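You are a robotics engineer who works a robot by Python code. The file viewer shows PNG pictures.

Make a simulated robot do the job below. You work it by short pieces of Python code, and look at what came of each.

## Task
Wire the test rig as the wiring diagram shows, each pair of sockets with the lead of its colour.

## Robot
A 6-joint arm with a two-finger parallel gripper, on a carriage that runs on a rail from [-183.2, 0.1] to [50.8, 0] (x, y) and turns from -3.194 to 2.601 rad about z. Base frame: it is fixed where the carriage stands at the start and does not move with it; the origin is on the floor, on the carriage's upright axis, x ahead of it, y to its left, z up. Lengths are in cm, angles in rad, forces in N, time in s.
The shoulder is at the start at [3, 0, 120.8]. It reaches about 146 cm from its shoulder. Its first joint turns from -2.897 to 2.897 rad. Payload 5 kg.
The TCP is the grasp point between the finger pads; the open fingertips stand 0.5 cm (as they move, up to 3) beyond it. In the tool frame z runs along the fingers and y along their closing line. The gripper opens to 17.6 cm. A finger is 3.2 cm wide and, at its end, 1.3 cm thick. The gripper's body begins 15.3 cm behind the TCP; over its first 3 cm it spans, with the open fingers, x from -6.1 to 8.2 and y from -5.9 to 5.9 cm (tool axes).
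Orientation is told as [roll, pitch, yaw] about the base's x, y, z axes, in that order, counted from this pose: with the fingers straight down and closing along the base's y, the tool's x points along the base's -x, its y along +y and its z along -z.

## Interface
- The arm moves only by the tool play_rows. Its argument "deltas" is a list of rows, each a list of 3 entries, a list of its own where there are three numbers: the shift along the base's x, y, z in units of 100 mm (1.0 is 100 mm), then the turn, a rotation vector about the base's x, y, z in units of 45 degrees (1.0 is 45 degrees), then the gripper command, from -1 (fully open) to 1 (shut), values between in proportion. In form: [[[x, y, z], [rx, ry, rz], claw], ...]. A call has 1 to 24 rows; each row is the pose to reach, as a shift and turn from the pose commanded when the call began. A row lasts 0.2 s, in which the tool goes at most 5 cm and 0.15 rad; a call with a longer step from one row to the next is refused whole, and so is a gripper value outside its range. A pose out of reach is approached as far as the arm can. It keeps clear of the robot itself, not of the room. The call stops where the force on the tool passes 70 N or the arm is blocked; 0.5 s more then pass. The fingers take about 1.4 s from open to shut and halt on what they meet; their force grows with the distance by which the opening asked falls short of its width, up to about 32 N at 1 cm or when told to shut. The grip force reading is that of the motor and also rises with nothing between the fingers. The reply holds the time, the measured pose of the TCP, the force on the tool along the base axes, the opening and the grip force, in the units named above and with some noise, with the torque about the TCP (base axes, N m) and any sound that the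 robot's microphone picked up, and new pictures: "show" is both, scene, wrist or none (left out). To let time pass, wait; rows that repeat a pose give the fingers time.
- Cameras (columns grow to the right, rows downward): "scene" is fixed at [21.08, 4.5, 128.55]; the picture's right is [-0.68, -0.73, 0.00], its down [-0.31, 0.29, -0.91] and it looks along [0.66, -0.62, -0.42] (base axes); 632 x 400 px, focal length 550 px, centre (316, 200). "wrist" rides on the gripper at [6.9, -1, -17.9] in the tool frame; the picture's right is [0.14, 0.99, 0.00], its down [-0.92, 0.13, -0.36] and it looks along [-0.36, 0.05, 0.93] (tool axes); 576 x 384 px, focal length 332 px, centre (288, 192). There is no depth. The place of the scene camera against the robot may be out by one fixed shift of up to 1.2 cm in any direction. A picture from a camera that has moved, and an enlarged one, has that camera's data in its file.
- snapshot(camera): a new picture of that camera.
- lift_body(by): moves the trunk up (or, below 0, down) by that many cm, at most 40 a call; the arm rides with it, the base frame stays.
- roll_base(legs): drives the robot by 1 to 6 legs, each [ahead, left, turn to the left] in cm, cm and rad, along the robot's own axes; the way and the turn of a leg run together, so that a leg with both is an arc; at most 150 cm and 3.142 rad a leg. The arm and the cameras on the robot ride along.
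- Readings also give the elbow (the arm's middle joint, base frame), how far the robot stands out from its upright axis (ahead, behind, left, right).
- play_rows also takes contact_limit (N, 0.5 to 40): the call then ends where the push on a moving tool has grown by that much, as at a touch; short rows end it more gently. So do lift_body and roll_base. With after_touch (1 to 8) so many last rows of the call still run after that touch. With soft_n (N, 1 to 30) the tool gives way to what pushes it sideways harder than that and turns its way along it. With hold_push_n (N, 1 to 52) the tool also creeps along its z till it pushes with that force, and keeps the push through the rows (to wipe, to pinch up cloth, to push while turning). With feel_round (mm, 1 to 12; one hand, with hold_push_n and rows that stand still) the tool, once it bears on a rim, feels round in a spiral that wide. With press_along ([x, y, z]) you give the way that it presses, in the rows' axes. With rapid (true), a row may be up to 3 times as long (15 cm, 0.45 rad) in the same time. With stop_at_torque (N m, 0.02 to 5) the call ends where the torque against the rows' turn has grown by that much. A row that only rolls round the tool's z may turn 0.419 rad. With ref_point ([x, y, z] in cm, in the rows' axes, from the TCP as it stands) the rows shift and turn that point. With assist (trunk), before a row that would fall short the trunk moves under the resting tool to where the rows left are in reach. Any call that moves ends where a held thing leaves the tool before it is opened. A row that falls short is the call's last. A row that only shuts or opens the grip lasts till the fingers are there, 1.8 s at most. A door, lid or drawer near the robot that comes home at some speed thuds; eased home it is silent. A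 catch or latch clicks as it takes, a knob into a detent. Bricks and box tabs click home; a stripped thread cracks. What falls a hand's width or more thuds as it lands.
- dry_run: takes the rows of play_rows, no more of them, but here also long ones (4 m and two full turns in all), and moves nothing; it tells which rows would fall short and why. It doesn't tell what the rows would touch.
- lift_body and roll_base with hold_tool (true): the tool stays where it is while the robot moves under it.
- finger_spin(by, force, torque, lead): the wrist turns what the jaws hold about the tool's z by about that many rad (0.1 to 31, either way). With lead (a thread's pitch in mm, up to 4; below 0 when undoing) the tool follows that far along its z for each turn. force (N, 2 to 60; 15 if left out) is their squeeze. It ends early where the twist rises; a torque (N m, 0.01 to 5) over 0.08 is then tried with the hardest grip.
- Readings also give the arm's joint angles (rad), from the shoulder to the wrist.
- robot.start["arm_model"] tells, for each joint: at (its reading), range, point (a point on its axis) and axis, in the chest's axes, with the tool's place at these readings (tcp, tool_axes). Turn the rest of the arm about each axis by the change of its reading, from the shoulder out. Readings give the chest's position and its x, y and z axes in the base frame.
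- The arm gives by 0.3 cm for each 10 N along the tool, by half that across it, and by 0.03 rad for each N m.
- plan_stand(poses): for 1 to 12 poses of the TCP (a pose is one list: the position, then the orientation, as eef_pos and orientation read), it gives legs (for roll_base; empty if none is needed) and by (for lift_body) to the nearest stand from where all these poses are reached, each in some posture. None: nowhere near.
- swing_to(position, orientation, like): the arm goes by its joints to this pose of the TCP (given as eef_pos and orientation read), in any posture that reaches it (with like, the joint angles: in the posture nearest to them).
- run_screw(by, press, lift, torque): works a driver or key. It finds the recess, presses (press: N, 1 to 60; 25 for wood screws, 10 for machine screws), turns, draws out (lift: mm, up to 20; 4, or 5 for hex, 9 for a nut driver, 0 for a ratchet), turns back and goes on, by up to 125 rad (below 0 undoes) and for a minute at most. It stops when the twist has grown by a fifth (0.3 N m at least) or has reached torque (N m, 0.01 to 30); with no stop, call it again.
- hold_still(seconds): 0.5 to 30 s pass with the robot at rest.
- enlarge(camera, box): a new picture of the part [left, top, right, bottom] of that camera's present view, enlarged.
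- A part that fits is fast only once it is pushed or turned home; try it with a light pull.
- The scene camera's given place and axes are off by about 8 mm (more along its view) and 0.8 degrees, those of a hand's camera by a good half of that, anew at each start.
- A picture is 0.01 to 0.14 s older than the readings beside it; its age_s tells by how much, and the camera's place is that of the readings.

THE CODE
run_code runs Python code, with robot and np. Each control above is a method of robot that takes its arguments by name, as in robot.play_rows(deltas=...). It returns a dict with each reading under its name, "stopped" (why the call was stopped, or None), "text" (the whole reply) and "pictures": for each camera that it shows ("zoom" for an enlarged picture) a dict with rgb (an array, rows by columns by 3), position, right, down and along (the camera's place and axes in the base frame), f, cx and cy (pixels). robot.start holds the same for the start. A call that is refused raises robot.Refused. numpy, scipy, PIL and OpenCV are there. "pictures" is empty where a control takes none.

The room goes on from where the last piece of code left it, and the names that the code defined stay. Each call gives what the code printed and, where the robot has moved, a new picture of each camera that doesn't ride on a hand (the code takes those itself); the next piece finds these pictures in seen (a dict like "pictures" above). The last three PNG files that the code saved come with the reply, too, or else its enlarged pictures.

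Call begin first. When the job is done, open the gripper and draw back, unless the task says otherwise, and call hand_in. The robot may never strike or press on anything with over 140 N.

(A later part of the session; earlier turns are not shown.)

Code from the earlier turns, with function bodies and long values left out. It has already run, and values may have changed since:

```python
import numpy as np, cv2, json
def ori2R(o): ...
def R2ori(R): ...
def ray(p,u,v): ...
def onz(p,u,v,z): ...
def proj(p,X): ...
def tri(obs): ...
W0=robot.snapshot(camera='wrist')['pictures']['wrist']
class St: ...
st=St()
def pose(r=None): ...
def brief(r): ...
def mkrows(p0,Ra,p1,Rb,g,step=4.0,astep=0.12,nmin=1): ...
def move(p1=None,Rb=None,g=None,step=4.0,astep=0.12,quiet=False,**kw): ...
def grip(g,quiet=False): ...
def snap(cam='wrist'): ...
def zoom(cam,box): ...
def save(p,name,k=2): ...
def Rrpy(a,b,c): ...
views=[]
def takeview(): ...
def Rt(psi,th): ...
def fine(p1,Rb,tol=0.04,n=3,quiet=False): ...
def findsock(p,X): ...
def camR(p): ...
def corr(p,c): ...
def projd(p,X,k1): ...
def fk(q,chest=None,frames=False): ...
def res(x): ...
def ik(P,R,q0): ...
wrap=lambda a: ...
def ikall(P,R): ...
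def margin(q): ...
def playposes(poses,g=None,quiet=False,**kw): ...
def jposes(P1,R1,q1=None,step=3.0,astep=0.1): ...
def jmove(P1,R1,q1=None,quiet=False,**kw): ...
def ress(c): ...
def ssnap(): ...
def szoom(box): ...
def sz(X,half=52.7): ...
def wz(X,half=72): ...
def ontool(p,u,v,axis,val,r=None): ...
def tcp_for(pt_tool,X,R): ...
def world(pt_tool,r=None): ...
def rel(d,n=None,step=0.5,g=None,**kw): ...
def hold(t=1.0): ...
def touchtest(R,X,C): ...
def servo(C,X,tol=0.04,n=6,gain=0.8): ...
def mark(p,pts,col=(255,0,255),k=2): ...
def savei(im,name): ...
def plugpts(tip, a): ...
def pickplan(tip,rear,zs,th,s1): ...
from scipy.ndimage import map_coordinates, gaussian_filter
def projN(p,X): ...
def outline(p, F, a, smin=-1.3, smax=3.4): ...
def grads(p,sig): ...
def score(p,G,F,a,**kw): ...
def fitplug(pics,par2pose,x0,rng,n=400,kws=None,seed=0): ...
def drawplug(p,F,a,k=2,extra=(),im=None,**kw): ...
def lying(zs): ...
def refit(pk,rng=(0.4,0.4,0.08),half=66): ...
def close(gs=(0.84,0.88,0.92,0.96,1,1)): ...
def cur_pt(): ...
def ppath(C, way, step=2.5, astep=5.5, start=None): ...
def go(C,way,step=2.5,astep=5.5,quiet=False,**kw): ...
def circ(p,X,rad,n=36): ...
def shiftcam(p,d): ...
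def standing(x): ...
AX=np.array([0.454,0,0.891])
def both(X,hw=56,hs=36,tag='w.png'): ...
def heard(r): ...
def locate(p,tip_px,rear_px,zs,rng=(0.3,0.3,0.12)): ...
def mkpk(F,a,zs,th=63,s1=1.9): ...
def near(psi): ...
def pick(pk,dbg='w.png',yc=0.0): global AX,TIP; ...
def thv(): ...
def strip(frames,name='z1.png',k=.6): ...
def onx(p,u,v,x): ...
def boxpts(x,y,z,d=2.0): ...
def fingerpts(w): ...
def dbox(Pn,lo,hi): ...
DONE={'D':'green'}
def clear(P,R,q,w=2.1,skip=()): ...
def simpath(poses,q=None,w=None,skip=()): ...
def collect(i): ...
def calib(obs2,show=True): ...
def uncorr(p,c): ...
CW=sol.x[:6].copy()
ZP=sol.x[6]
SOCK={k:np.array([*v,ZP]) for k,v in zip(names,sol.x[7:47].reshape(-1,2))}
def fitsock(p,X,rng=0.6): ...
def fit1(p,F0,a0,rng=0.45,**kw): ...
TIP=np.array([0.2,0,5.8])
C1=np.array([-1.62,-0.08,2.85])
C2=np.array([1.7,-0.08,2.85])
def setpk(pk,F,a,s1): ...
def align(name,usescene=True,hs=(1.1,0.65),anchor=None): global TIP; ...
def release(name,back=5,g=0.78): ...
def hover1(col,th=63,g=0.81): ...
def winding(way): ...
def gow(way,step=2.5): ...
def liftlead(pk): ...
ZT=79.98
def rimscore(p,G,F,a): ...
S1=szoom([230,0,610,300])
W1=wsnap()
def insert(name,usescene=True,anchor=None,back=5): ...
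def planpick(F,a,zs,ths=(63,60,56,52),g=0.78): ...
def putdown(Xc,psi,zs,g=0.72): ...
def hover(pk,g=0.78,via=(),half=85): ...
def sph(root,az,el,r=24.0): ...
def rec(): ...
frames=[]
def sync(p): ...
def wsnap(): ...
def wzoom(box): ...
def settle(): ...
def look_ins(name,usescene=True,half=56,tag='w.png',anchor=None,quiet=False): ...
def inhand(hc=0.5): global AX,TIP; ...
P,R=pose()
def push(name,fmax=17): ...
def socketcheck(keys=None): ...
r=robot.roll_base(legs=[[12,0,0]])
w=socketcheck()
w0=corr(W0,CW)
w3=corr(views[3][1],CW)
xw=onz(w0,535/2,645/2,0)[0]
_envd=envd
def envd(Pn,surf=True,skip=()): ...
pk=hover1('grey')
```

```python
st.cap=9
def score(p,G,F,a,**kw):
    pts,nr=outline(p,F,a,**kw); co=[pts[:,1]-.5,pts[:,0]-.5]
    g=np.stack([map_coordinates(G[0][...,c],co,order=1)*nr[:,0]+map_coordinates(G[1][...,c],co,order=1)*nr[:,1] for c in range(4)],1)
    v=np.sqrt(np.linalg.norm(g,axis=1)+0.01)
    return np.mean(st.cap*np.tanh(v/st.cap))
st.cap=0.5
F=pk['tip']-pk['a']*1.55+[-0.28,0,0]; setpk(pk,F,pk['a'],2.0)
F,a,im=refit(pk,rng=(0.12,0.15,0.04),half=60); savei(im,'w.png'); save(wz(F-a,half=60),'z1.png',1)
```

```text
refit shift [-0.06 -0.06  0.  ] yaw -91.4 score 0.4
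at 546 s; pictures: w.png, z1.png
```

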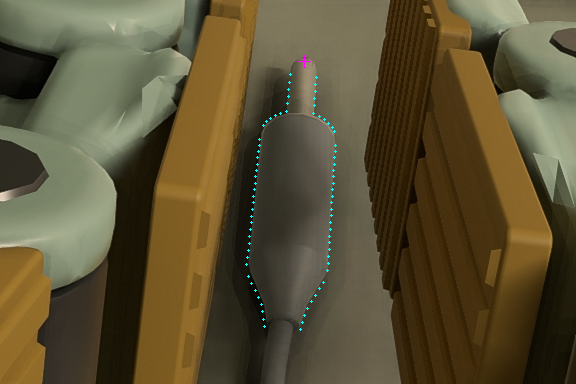

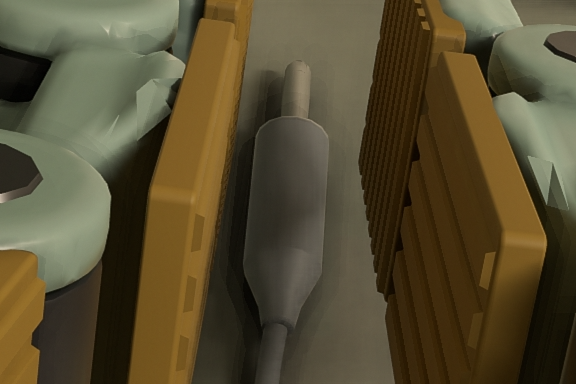

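```python
setpk(pk,F,a,2.0); st.rng=0.25
def pick(pk,dbg='w.png'):
    global TIP,AX
    ims=[]
    def err():
        F,a,im=refit(pk,rng=(st.rng,st.rng,0.04),half=66); setpk(pk,F,a,pk['s1']); ims.append(im); return pk['X']-world(C1)
    e=pk['X']-world(C1)
    rel([e[0]*.8,e[1]*.8,e[2]+1.3],step=0.3); settle(); e=err()
    if np.linalg.norm(e[:2])>0.2:
        rel([e[0]*.7,e[1]*.7,-0.1],step=0.3); settle(); e=err()
    print('err before descent',e.round(2))
    f0=hold(0.5)
    r=rel([e[0]*.6,e[1]*.6,e[2]+0.4],step=0.2,contact_limit=4)
    if not r['stopped']: r=rel([0,0,-0.8],step=0.08,contact_limit=3.5)
    f=hold(0.5); e=err(); print('touch',r['stopped'] is not None,(f-f0).round(1),'err',e.round(2))
    savei(np.hstack(ims[-2:]),dbg)
    if e[2]<-0.3: print('TOUCHED HIGH'); return False
    along=e@pk['a']-e[2]*0.8*(pk['th']>45); lat=e-(e@pk['a'])*pk['a']; lat[2]=0
    d=(pk['a']*along*0.8 if abs(along)>0.13 else 0)+(lat*0.5 if np.linalg.norm(lat)>0.2 else 0)
    if np.linalg.norm(d)>0:
        rel(d+np.array([0,0,0.04]),n=2); settle(); e=err(); print('after trim',e.round(2))
    else: rel([0,0,0.03],n=1); settle()
    P,R=pose(); AX=R.T@pk['a']; AX[1]=0; AX/=np.linalg.norm(AX); TIP=R.T@(pk['tip']-P); TIP[1]=-0.05
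    close()
    ims.append(wz(world(TIP)-pk['a']*2,half=66)['rgb']); savei(np.hstack(ims[-2:]),dbg)
    return 0.85<st.last['gripper_width']<1.15
ok=pick(pk); print(ok)
if ok:
    liftlead(pk); savei(inhand(),'z1.png')
```

```text
refit shift [-0.05  0.08  0.  ] yaw -91.4 score 0.4
err before descent [-0.08  0.04 -1.41]
refit shift [-0.05 -0.02  0.  ] yaw -91.4 score 0.41
touch True [0.3 0.2 0.7] err [ 0.08 -0.03  0.09]
pos [110.04, -60.87, 82.76] ori [-0.002, 1.098, 1.54] F [-0.2, -0.1, 0.5] T [-0.02, -0.01, -0.01] w 0.99 gf 31.7 stop None [-0.19 -0.08 -0.05]
True
at [108.08 -40.85 114.84] [-91.9  62.9] [0.099, 0.909, 0.0, 1.299, -1.215, 1.246, -1.009] w 0.99 F [-0.25, -0.38, -0.26]
inhand s1 2.11 y -0.05 yaw -0.02 score 0.81 TIP [ 0.52 -0.08  5.93]
at 564 s; pictures: scene, w.png, z1.png
```

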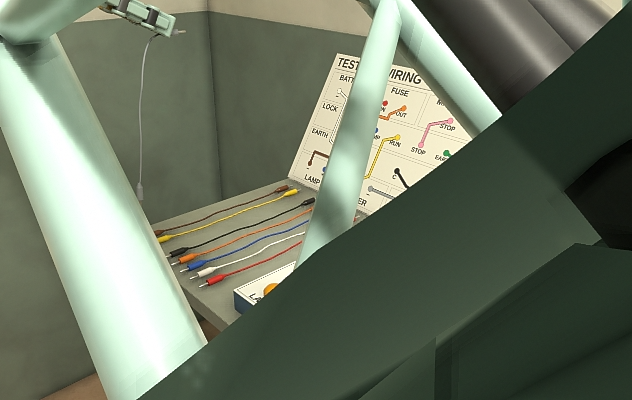

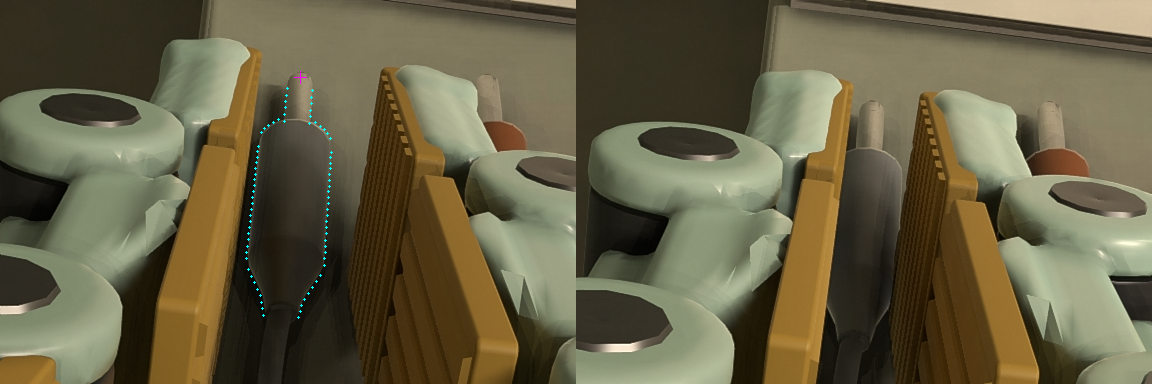

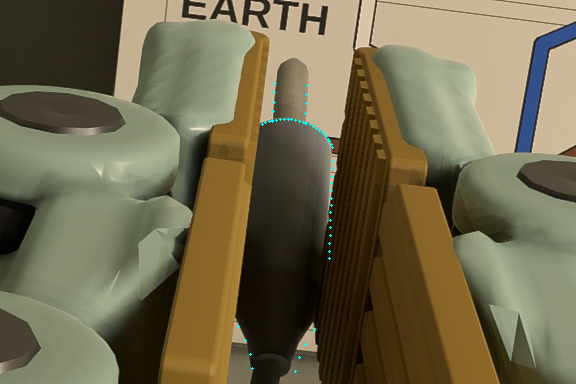

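```python
go(TIP,[([92,-46,120],-92,45)],step=2)
r=robot.roll_base(legs=[[-11.85,0,0]]); st.last=r; print(r['chest position'],r['stopped']); settle()
th=thv(); ps=-100
go(TIP,[([68,-54,115],ps,th)],step=2,astep=4);hold(2)
def hangpics():
    global S1,W1
    X=world(TIP); S1=sz(X+[0,0,-22],half=70); W1=wsnap(); h=pose()[1][:,0]*[1,1,0];h/=np.linalg.norm(h)
    Hs=X-h*4.5+[0,0,-23.3]; W1=wz(Hs,half=96)
    savei(np.hstack([mark(S1,[Hs],k=1)[:384],mark(W1,[Hs],k=1)]),'z1.png')
hangpics()
```

```text
at [ 92.03 -46.06 120.11] [-92.2  45. ] [0.227, 0.588, 0.0, 1.628, -0.962, 1.011, -1.185] w 0.99 F [0.23, 0.37, -0.42]
[0.24, 0.05, 120.83] None
at [ 67.81 -54.04 114.98] [-99.9 -26.8] [0.855, 0.777, 0.0, 1.182, 0.36, 1.496, -2.337] w 0.99 F [0.03, -0.24, -0.56]
at 581 s; pictures: scene, z1.png
```

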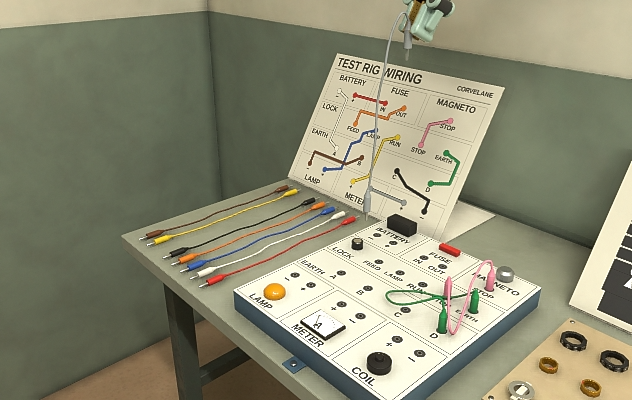

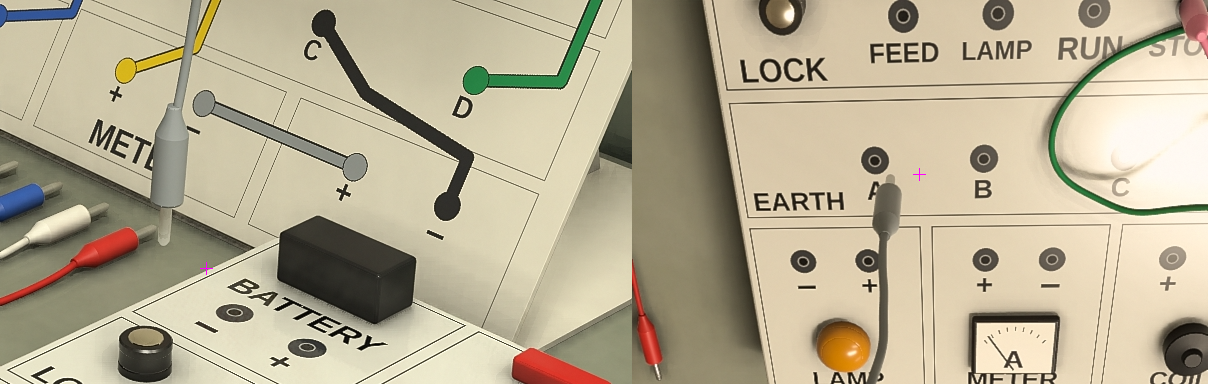

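```python
H,rs=tri([(S1,164,245),(W1,258,175)]); off=H-world(TIP); print(H,rs,off)
def rec(): frames.append(szoom([240,170,560,400])['rgb'])
def lay(T,off,tipdir,name,ps,via=()):
    global frames
    frames=[]; b=np.array(T)-off; u=np.array([np.cos(np.radians(tipdir)),np.sin(np.radians(tipdir)),0]); X=SOCK[name]; z=np.array([0,0,1.]); th=thv()
    p3=b+u*7-z*7; mid=(p3+X+z*7)/2
    for way in([(b+z*1.0,ps,th)],[(b+u*2-z,ps,th),(b+u*5-z*3.5,ps,th),(p3,ps,th)],[(v,ps,th) for v in via] or [(mid,ps,th)],[(X+z*7,ps,th),(X+z*2,ps,th)]):
        go(TIP,way,step=1.2,quiet=True); rec()
    strip(frames,k=.6)
lay([68.3,-51,ZP],off,95,'COIL+',ps)
e,tt,rs=look_ins('COIL+')
```

```text
[ 70.0703 -49.5411  91.8749] [array([7.7, 3.3]), array([-5.2,  4.2])] [  2.1235   4.5795 -23.1921]
shift [-0.12 -0.17] 2.06 | off [ 0.09 -0.24  2.06] res 0.3 tilt 0.017 sc 0.41 | tool [ 0.51 -0.08  5.93]
at 595 s; pictures: scene, z1.png, w.png
```

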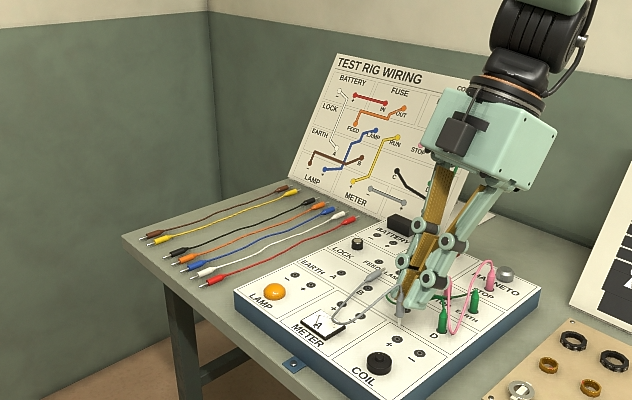

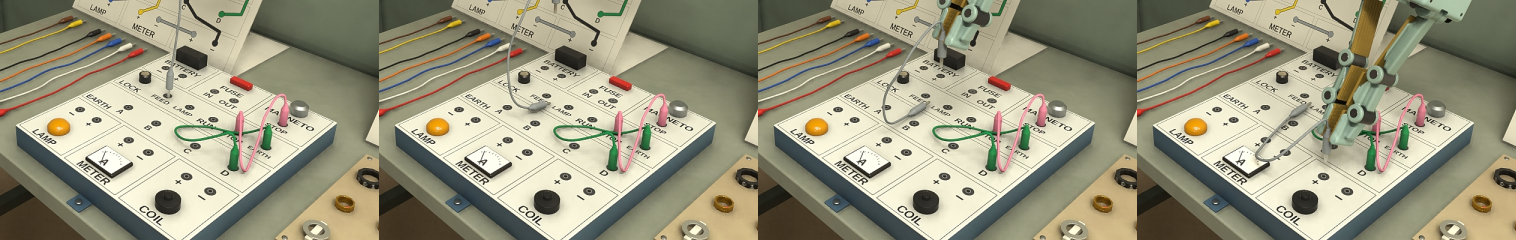

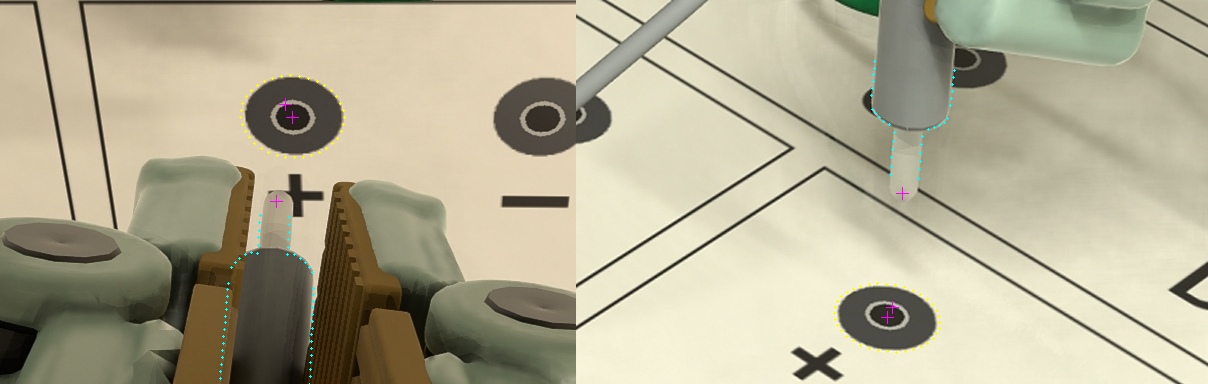

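```python
def backoff(d=4,up=5):
    P,R=pose(); r=rel(-R[:,2]*d+[0,0,up],step=1.2,contact_limit=5);settle()
    if r['stopped']: print(r['stopped'])
if insert('COIL+'): backoff(3,9)
Sx=sz([63,-44,85],half=80); save(Sx,'z1.png',1.5)
```

```text
{} 0.3
shift [-0.12 -0.17] 2.07 | off [ 0.09 -0.24  2.06] res 0.3 tilt 0.016 sc 0.41 | tool [ 0.51 -0.08  5.94]
shift [ 0.03 -0.15] 2.06 | off [ 0.08 -0.01  1.07] res 0.5 tilt 0.013 sc 0.41 | tool [ 0.53 -0.08  5.88]
shift [ 0.03 -0.09] 2.08 | off [ 0.07 -0.04  0.71] res 0.2 tilt 0.022 sc 0.41 | tool [ 0.52 -0.08  5.91]
0.1:-0 0.4:-0 0.5:1 0.4:2 0.7:2 0.8:2 1.0:3 1.1:4 1.1:6 1.1:8 1.4:7 1.5:7* 1.7:9 1.6:11 1.6:17 | snap True f [ 0.7  2.8 16.7] C2 gap 0.5
pull [ 0.1 -0.3 -2.9] rise -0.0 [] rest [-0.3 -0.2  2.7]
INSERTED
at 631 s; pictures: scene, w.png, z1.png
```

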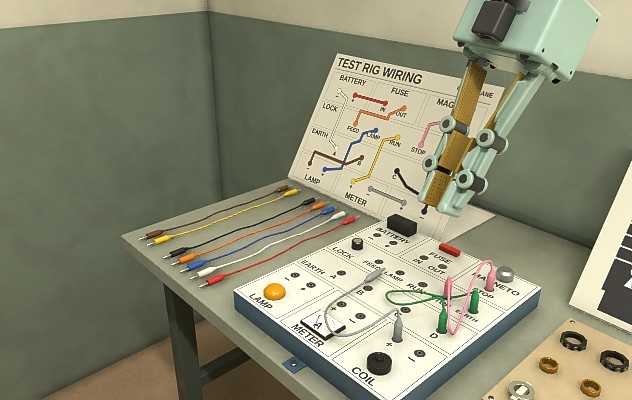

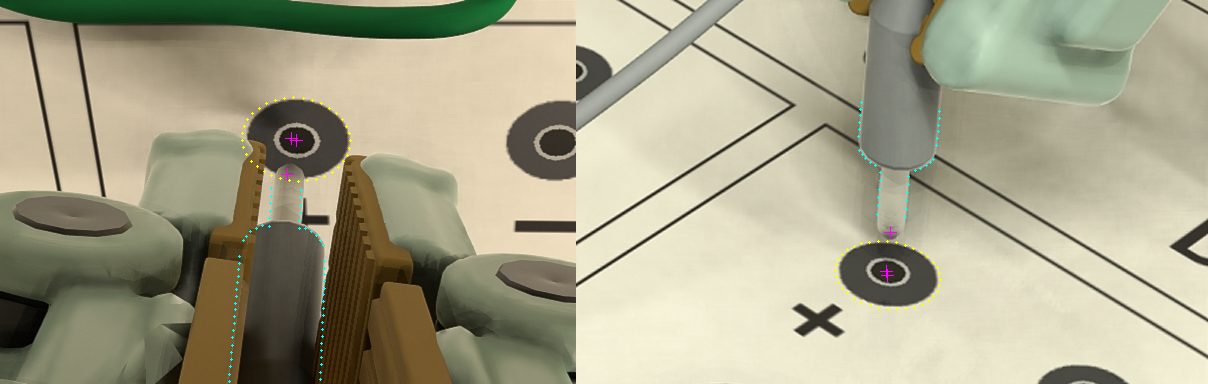

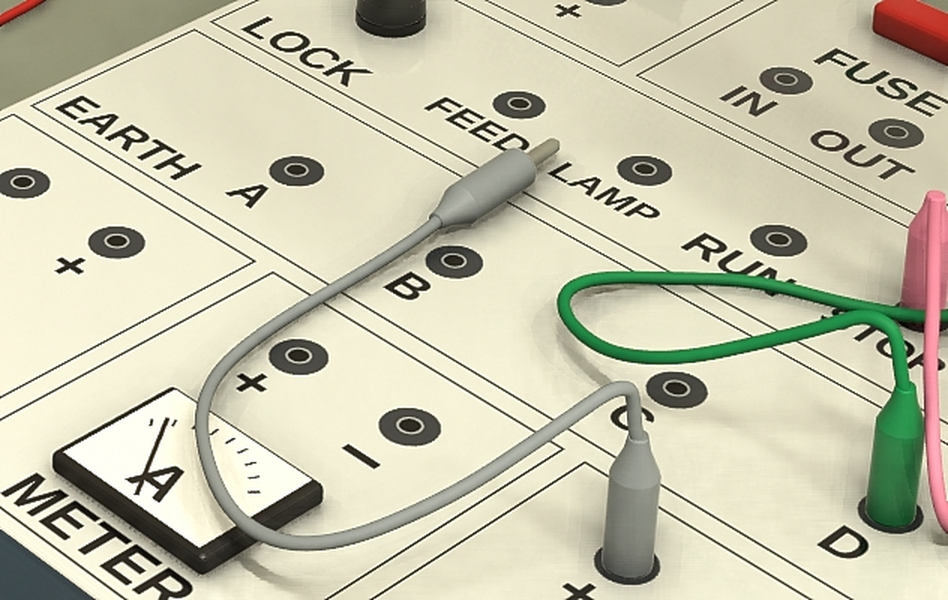

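```python
F,a=locate(Sx,(558/1.5,143/1.5),(436/1.5,221/1.5),ZP,rng=(0.2,0.2,0.08))
pk=planpick(F,a,ZP)
if pk: hover(pk,via=[([63,-44,100],-95,30)])
```

```text
len 4.98 F [ 66.98 -50.15  84.09] yaw -85.9 score 0.41
63 {'ok': True, 'margin': 0.49, 'jump': 0.0, 'min6': 1.1, 'q': array([ 0.27,  1.06,  0.  ,  2.08, -1.91,  1.1 , -0.  ]), 'near': {'body-lamp': 3.0}}
at [ 66.83 -48.3   85.85] [-85.6  63.3] [0.267, 1.028, 0.0, 2.091, -1.901, 1.096, -0.026] {}
refit shift [ 0.06 -0.12  0.  ] yaw -85.8 score 0.4
[ 0.1107 -0.0882 -2.3336] 1.91
at 636 s; pictures: scene, w.png
```

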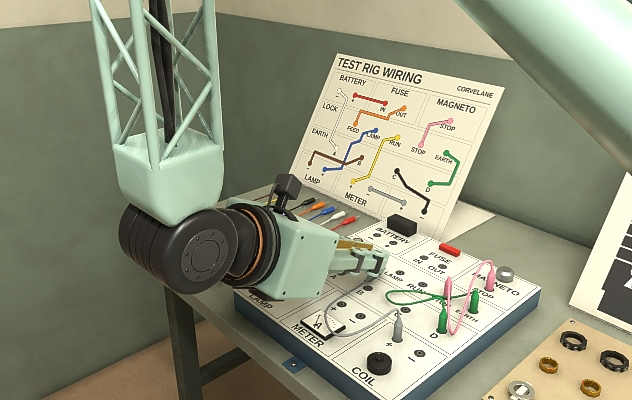

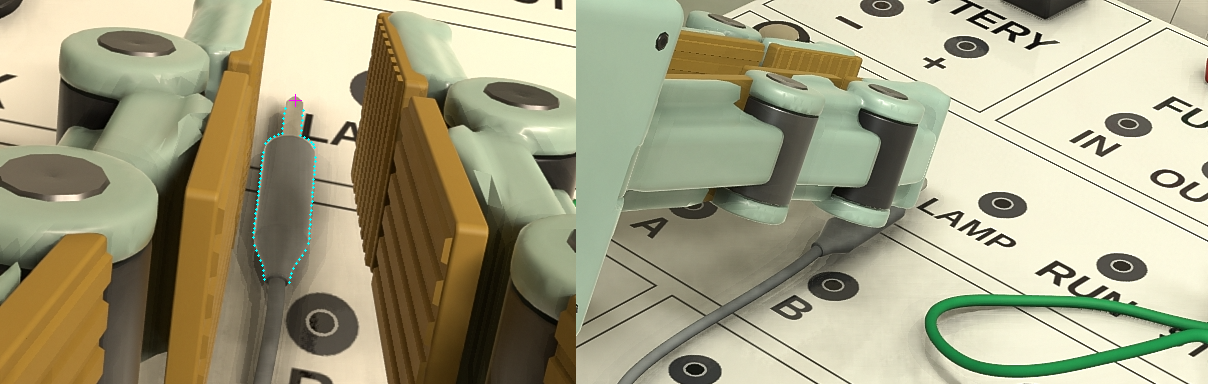

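```python
st.rng=0.3
ok=pick(pk); print(ok); frames=[]
def lift2():
    global RP,th
    ps,t0=cur_pt(); go(C1,[(world(C1)+[0,0,4],ps,t0)],step=0.7,quiet=True)
    savei(inhand(),'z2.png'); RP=TIP-AX*5.1; th=thv()
if ok:
    lift2(); X=SOCK['MET-']; ps=-100
    for way in([([66,-43,96],-100,40),([64,-40,99],-105,0),([63,-38,97],ps,th)],[(X+[0,0,11],ps,th),(X+[0,0,7.1],ps,th)]):
        go(RP,way,step=1.5,astep=4); rec()
    strip(frames,k=.8)
    e,tt,rs=look_ins('MET-')
```

```text
refit shift [0.11 0.18 0.  ] yaw -86.0 score 0.42
err before descent [-0.03  0.16 -1.22]
refit shift [-0.03 -0.17  0.  ] yaw -85.7 score 0.42
touch True [-0.2  0.1  0.4] err [-0.11  0.04  0.07]
pos [66.74, -46.43, 86.29] ori [0.005, 1.103, 1.651] F [0.1, 0.2, -0.6] T [0.01, 0.02, -0.03] w 0.99 gf 31.4 stop None [-0.05  0.35 -0.29]
True
inhand s1 1.97 y -0.04 yaw 0.01 score 0.89 TIP [ 0.44 -0.03  5.82]
at [ 63.  -37.9  96.9] [-99.7 -26.6] [0.768, 0.782, 0.0, 1.772, 0.487, 0.92, -2.534] w 0.99 F [-0.16, -0.12, -0.59]
at [ 61.83 -40.8   90.81] [-100.1  -26.8] [0.803, 0.873, 0.0, 1.74, 0.489, 0.881, -2.578] w 0.99 F [0.0, 0.11, -0.41]
shift [ 0.03 -0.04] 2.15 | off [-0.15 -0.18  2.22] res 0.3 tilt 0.001 sc 0.41 | tool [ 0.43 -0.03  5.83]
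at 658 s; pictures: scene, z2.png, z1.png, w.png
```

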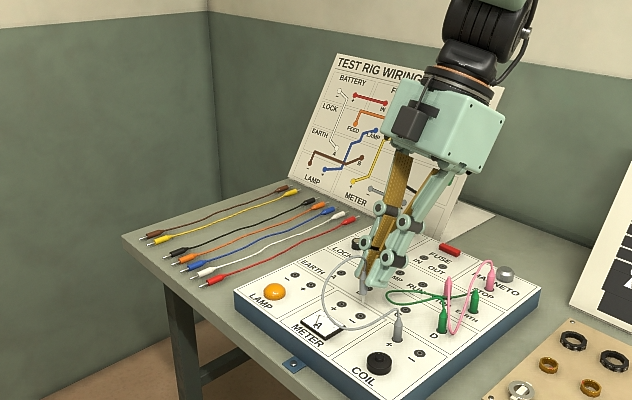

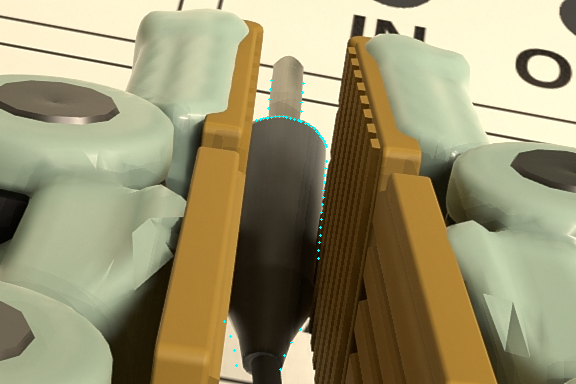

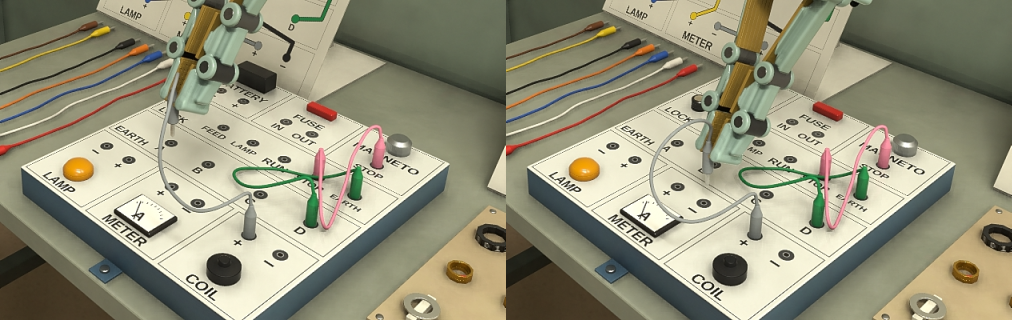

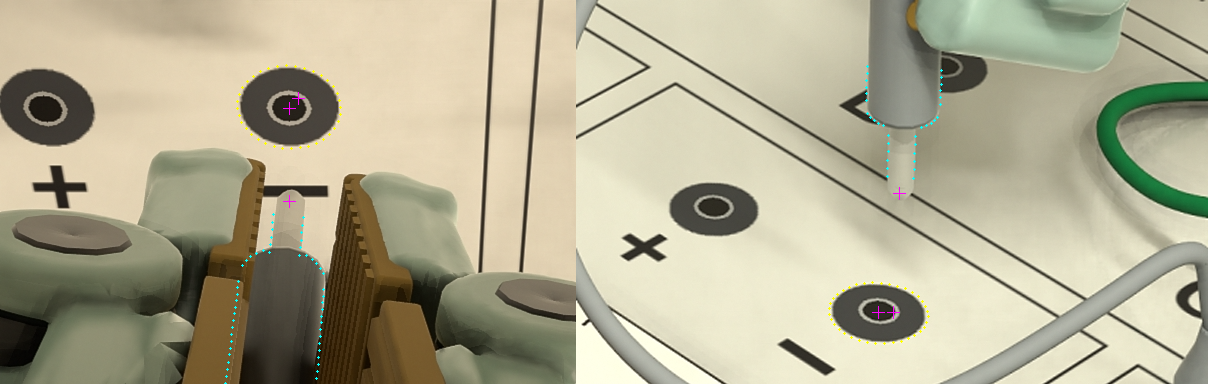

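```python
if insert('MET-'):
    backoff(3,9); save(sz([60,-42,85],half=80),'z1.png',1.3)
    pk=hover1('black'); pk['s1']=2.0
    hover(pk,g=0.81,via=[([70,-45,103],-95,10),([90,-52,100],pk['psi'],50)])
```

```text
{} 0.4
shift [ 0.03 -0.04] 2.18 | off [-0.15 -0.18  2.22] res 0.3 tilt 0.001 sc 0.41 | tool [ 0.43 -0.03  5.83]
shift [-0.01  0.03] 2.12 | off [-0.   -0.01  1.05] res 0.3 tilt 0.002 sc 0.4 | tool [ 0.44 -0.03  5.79]
shift [-0.1  -0.06] 2.02 | off [0.01 0.   0.64] res 0.6 tilt 0.004 sc 0.41 | tool [ 0.45 -0.03  5.74]
-0.1:0 0.3:0 0.3:0 0.4:2 0.5:4 0.7:2 0.9:2 0.9:3 1.0:5 1.1:7 1.2:9 1.3:7 1.5:8* 1.6:9 1.6:13 | snap True f [-0.7  1.9 13.2] C2 gap 0.43
pull [ 0.3  0.1 -2.9] rise 0.0 [] rest [-0.7  1.2  5.3]
INSERTED
at [ 98.34 -63.4   82.34] [-89.1  63.3] [0.326, 1.34, 0.0, 1.047, -1.464, 1.005, -0.864] {}
refit shift [-0.08  0.07  0.  ] yaw -90.2 score 0.43
[-0.0329  0.0337 -2.4085] 1.67
at 703 s; pictures: scene, z1.png, w.png
```

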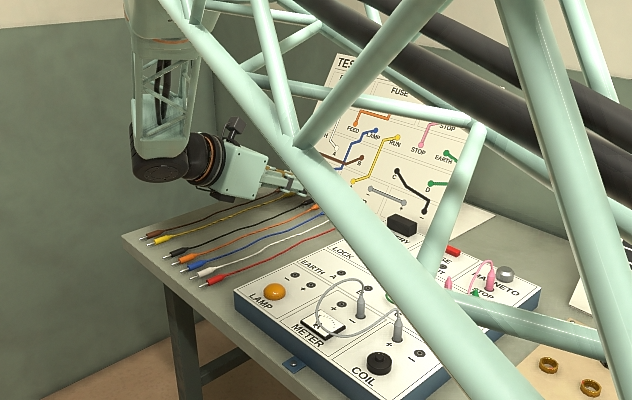

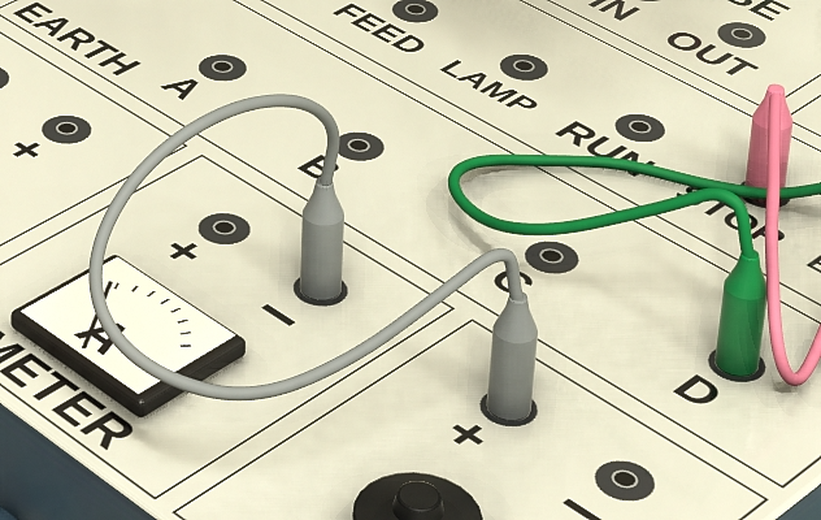

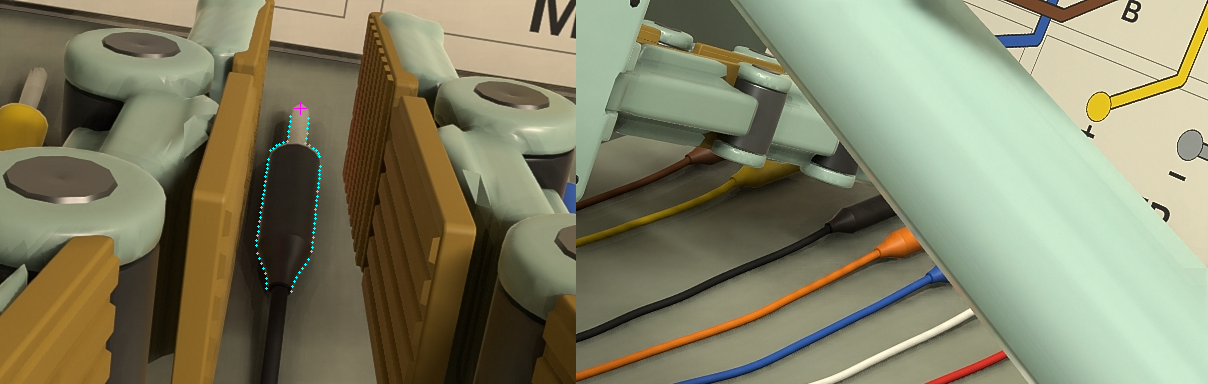

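```python
st.rng=0.25
ok=pick(pk); print(ok)
def carry(X,ps):
    global th
    liftlead(pk); savei(inhand(),'z2.png'); th=thv()
    P=world(TIP); go(TIP,[([(P[0]+X[0])/2+3,-47,119],-95,25),([X[0],X[1],115],ps,th)],step=2,astep=4);hold(3); hangpics()
if ok: ps=-100; carry([70,-56],ps)
```

```text
refit shift [0.17 0.33 0.  ] yaw -90.0 score 0.41
err before descent [ 0.05  0.09 -1.06]
refit shift [ 0. -0.  0.] yaw -90.0 score 0.4
touch True [0.5 0.7 0.9] err [0.01 0.18 0.15]
refit shift [-0.05  0.11  0.  ] yaw -89.9 score 0.39
after trim [-0.04 -0.03  0.2 ]
pos [98.15, -61.29, 82.72] ori [-0.008, 1.103, 1.582] F [0.4, -0.4, -0.5] T [-0.02, -0.03, 0.01] w 0.99 gf 31.6 stop None [0.1  0.08 0.22]
True
at [ 96.59 -41.01 114.81] [-88.8  63.1] [0.101, 0.892, 0.0, 1.346, -1.258, 1.197, -0.988] w 0.99 F [0.11, 0.29, -0.21]
inhand s1 2.25 y -0.01 yaw 0.03 score 0.96 TIP [0.56 0.04 6.06]
at [ 70.04 -56.12 115.13] [-100.   -26.8] [0.853, 0.831, 0.0, 1.068, 0.361, 1.55, -2.316] w 0.99 F [-0.26, -0.14, -0.36]
at 730 s; pictures: scene, w.png, z2.png, z1.png
```

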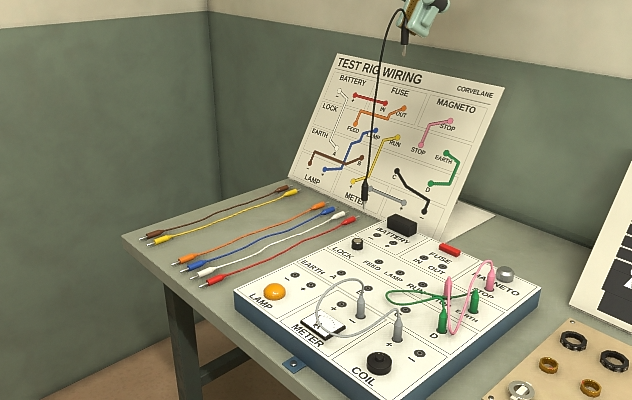

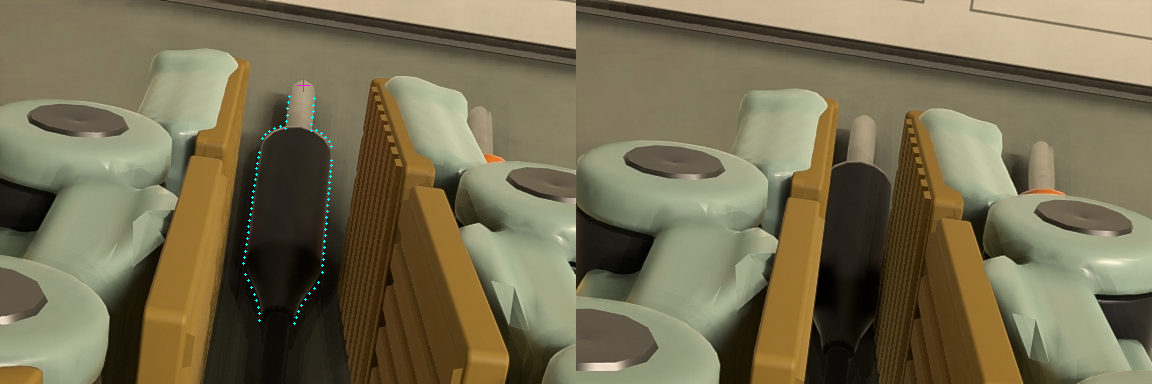

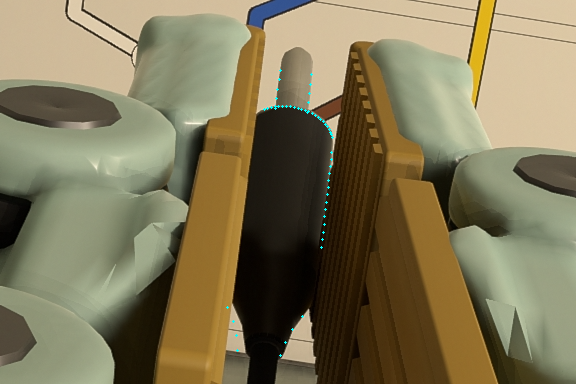

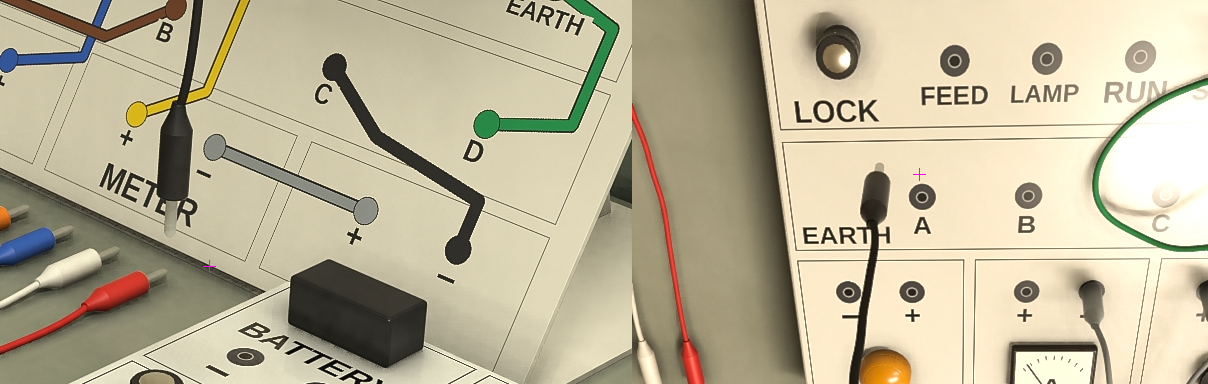

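```python
H,rs=tri([(S1,171,237),(W1,248,163)]); off=H-world(TIP); print(H,rs,off)
lay([70.8,-52,ZP],off,92,'C',ps)
e,tt,rs=look_ins('C')
```

```text
[ 72.6766 -52.1034  91.9775] [array([6.8, 2.9]), array([-4.7,  3.9])] [  2.6826   4.0028 -23.027 ]
shift [ 0.03 -0.09] 2.05 | off [ 0.1  -0.25  2.19] res 0.2 tilt -0.001 sc 0.45 | tool [0.56 0.04 6.08]
at 743 s; pictures: scene, z1.png, w.png
```

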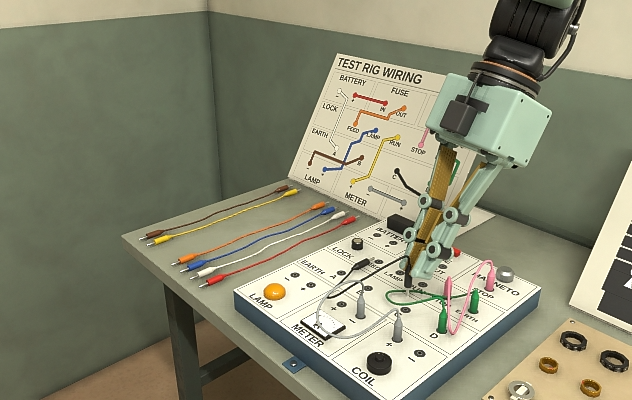

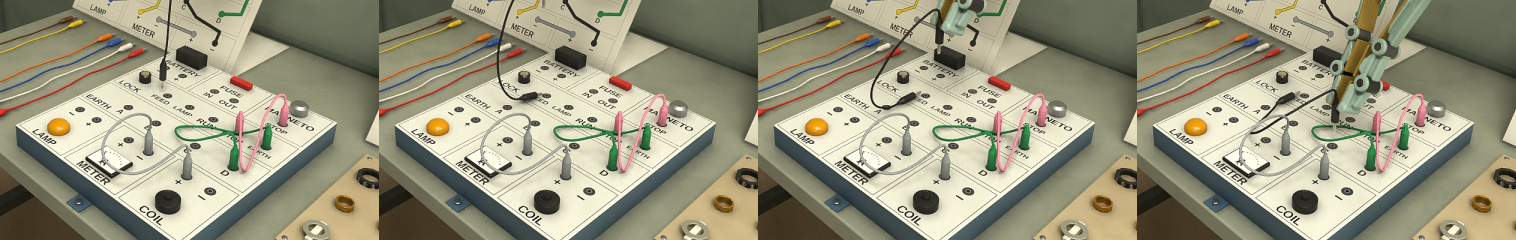

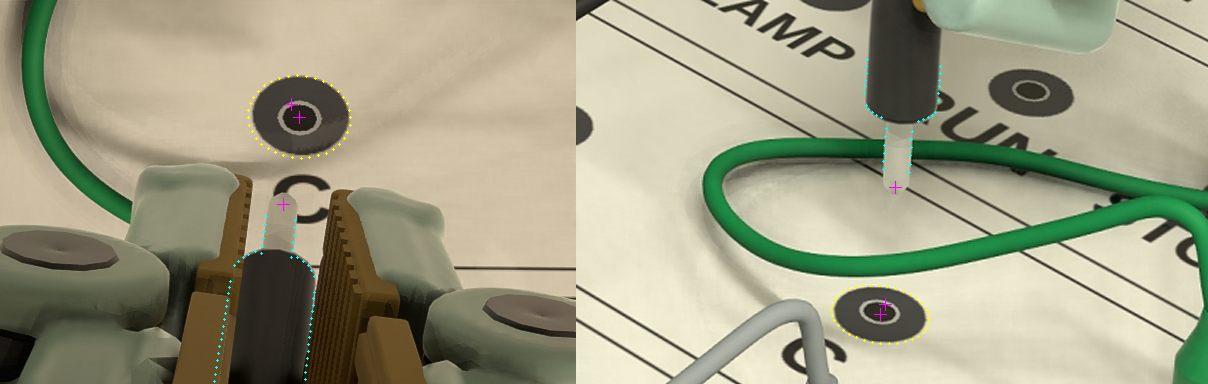

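```python
if insert('C'): backoff(3,9)
Sx=sz([65,-47,85],half=80); save(Sx,'z1.png',1.5)
```

```text
{} 0.37
shift [ 0.03 -0.1 ] 2.07 | off [ 0.1  -0.26  2.18] res 0.3 tilt -0.002 sc 0.45 | tool [0.56 0.04 6.08]
shift [-0.06 -0.16] 2.12 | off [ 0.1  -0.08  1.02] res 0.0 tilt -0.001 sc 0.44 | tool [0.56 0.04 6.07]
shift [0.04 0.  ] 2.02 | off [-0.09 -0.01  0.6 ] res 0.8 tilt 0.001 sc 0.41 | tool [0.58 0.04 5.99]
-0.2:0 0.2:0 0.1:0 0.5:1 0.4:2 0.7:2 0.9:2 0.9:3 0.8:5 1.2:7 1.2:9 1.3:6 1.5:6* 1.5:9 1.5:15 | snap True f [ 0.6  2.  15. ] C2 gap 0.74
pull [-0.3  0.3 -3.3] rise -0.0 [] rest [-0.4  0.1  4.9]
INSERTED
at 780 s; pictures: scene, w.png, z1.png
```

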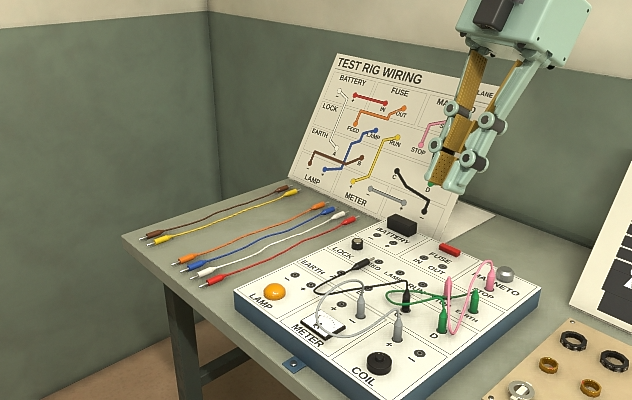

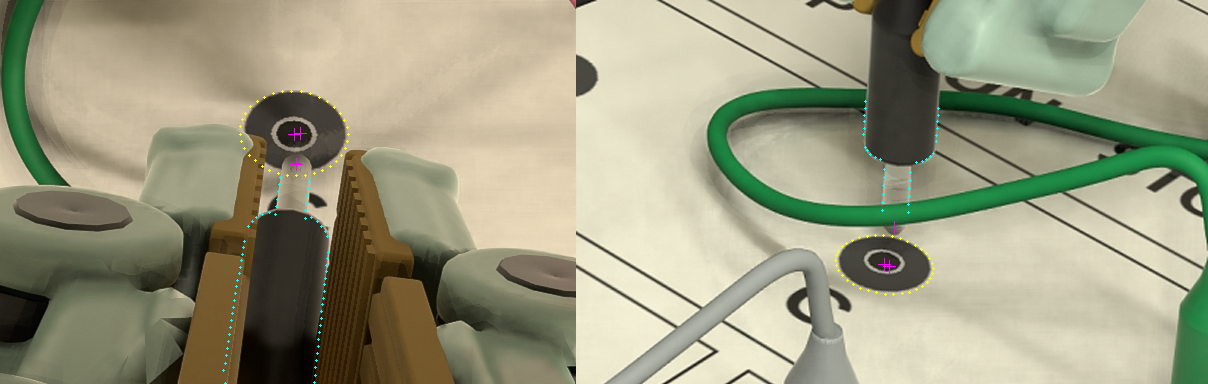

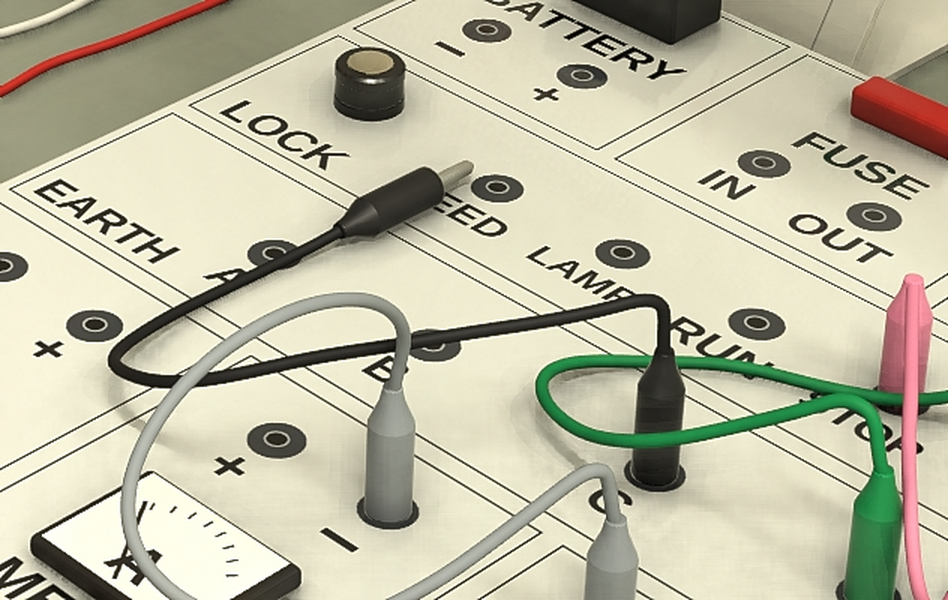

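```python
F,a=locate(Sx,(472/1.5,164/1.5),(338/1.5,231/1.5),ZP,rng=(0.2,0.2,0.08))
pk=planpick(F,a,ZP)
if pk:
    hover(pk,via=[([66,-46,101],-95,30)])
```

```text
len 5.03 F [ 70.31 -51.21  84.09] yaw -90.2 score 0.44
63 {'ok': True, 'margin': 0.62, 'jump': 0.0, 'min6': 1.07, 'q': array([ 0.26,  1.08,  0.  ,  1.95, -1.76,  1.07, -0.13]), 'near': {'body-lamp': 3.3, 'body-MET-': 3.2}}
at [ 70.54 -49.28  85.9 ] [-90.3  62.9] [0.258, 1.044, 0.0, 1.951, -1.744, 1.065, -0.169] {}
refit shift [0.09 0.04 0.  ] yaw -91.7 score 0.41
[-0.0302  0.0567 -2.2293] 1.95
at 785 s; pictures: scene, w.png
```

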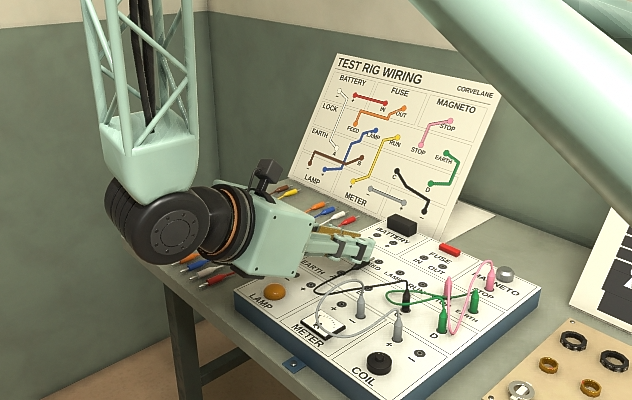

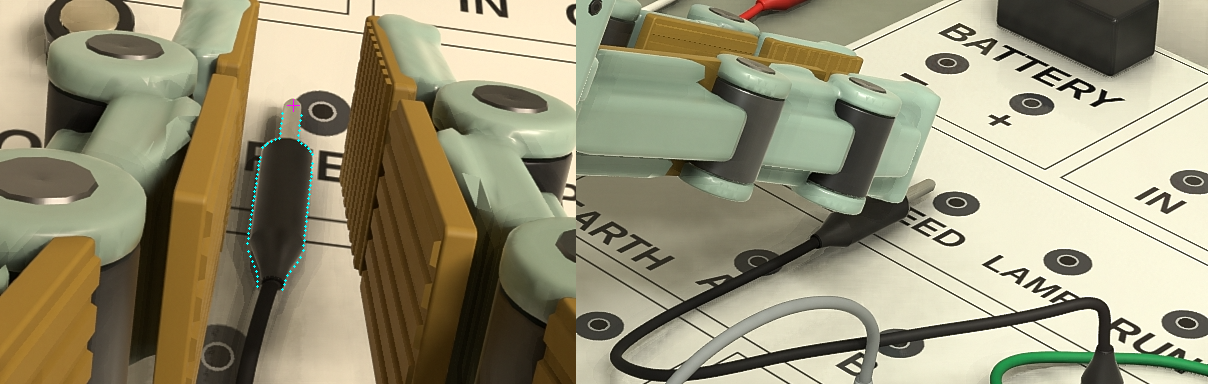

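```python
def pick(pk,dbg='w.png'):
    global TIP,AX
    ims=[]
    def err():
        F,a,im=refit(pk,rng=(st.rng,st.rng,0.04),half=66); setpk(pk,F,a,pk['s1']); ims.append(im); return pk['X']-world(C1)
    e=pk['X']-world(C1)
    rel([e[0]*.8,e[1]*.8,e[2]+1.3],step=0.3,contact_limit=4); settle(); e=err()
    if np.linalg.norm(e[:2])>0.2:
        rel([e[0]*.7,e[1]*.7,-0.1],step=0.3); settle(); e=err()
    print('err before descent',e.round(2))
    f0=hold(0.5)
    r=rel([e[0]*.6,e[1]*.6,e[2]+0.4],step=0.2,contact_limit=4)
    if not r['stopped']: r=rel([0,0,-0.8],step=0.08,contact_limit=3.5)
    f=hold(0.5); e=err(); print('touch',r['stopped'] is not None,(f-f0).round(1),'err',e.round(2))
    savei(np.hstack(ims[-2:]),dbg)
    if e[2]<-0.3: print('TOUCHED HIGH'); return False
    along=e@pk['a']+e[2]*np.tan(np.radians(pk['th']-21)); lat=e-(e@pk['a'])*pk['a']; lat[2]=0
    d=(pk['a']*along*0.8 if abs(along)>0.13 else 0)+(lat*0.5 if np.linalg.norm(lat)>0.2 else 0)
    if np.linalg.norm(d)>0:
        rel(d+np.array([0,0,0.04]),n=2); settle(); e=err(); print('after trim',e.round(2))
    else: rel([0,0,0.03],n=1); settle()
    P,R=pose(); AX=R.T@pk['a']; AX[1]=0; AX/=np.linalg.norm(AX); TIP=R.T@(pk['tip']-P); TIP[1]=-0.05
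    close()
    ims.append(wz(world(TIP)-pk['a']*2,half=66)['rgb']); savei(np.hstack(ims[-2:]),dbg)
    return 0.85<st.last['gripper_width']<1.15
st.rng=0.3
ok=pick(pk); print(ok); frames=[]
def rec(): frames.append(szoom([250,130,570,400])['rgb'])
if ok:
    lift2(); X=SOCK['COIL-']; ps=-155
    for way in([([68,-48,100],-100,50),([62,-45,108],-110,30)],[([52,-37,105],-130,5),([46,-35,99],ps,th)],[(X+[0,0,12],ps,th),(X+[0,0,7.1],ps,th)]):
        go(RP,way,step=1.5,astep=4); rec()
    strip(frames,k=.8)
    e,tt,rs=look_ins('COIL-')
```

```text
refit shift [ 0.07 -0.17  0.  ] yaw -91.2 score 0.41
refit shift [-0.11 -0.03  0.  ] yaw -91.2 score 0.41
err before descent [ 0.07 -0.1  -1.09]
refit shift [-0.01 -0.06  0.  ] yaw -91.0 score 0.41
touch True [-0.6 -0.2 -0.1] err [-0.01  0.06  0.06]
pos [70.39, -47.75, 86.29] ori [0.01, 1.097, 1.574] F [0.3, 0.3, 0.6] T [-0.01, -0.03, 0.03] w 1.02 gf 31.5 stop None [-0.55  0.03 -0.2 ]
True
inhand s1 1.79 y -0.01 yaw 0.03 score 0.94 TIP [0.37 0.03 5.64]
at [ 62.07 -45.16 108.02] [-110.1   29.7] [0.447, 0.567, 0.0, 1.913, -0.78, 0.777, -1.065] w 1.02 F [0.3, -0.06, 0.01]
at [ 45.98 -35.02  99.  ] [-155.   -27.1] [1.002, 0.541, 0.0, 2.419, 1.347, 0.482, -2.74] w 1.02 F [-0.08, -0.08, -0.2]
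at [ 51.97 -40.85  90.69] [-155.1  -26.8] [0.965, 0.73, 0.0, 2.265, 1.461, 0.463, -2.829] w 1.02 F [-0.28, 0.14, 0.09]
shift [0.01 0.01] 2.19 | off [-0.06  0.08  1.96] res 0.3 tilt 0.001 sc 0.39 | tool [0.38 0.03 5.61]
at 811 s; pictures: scene, z2.png, z1.png, w.png
```

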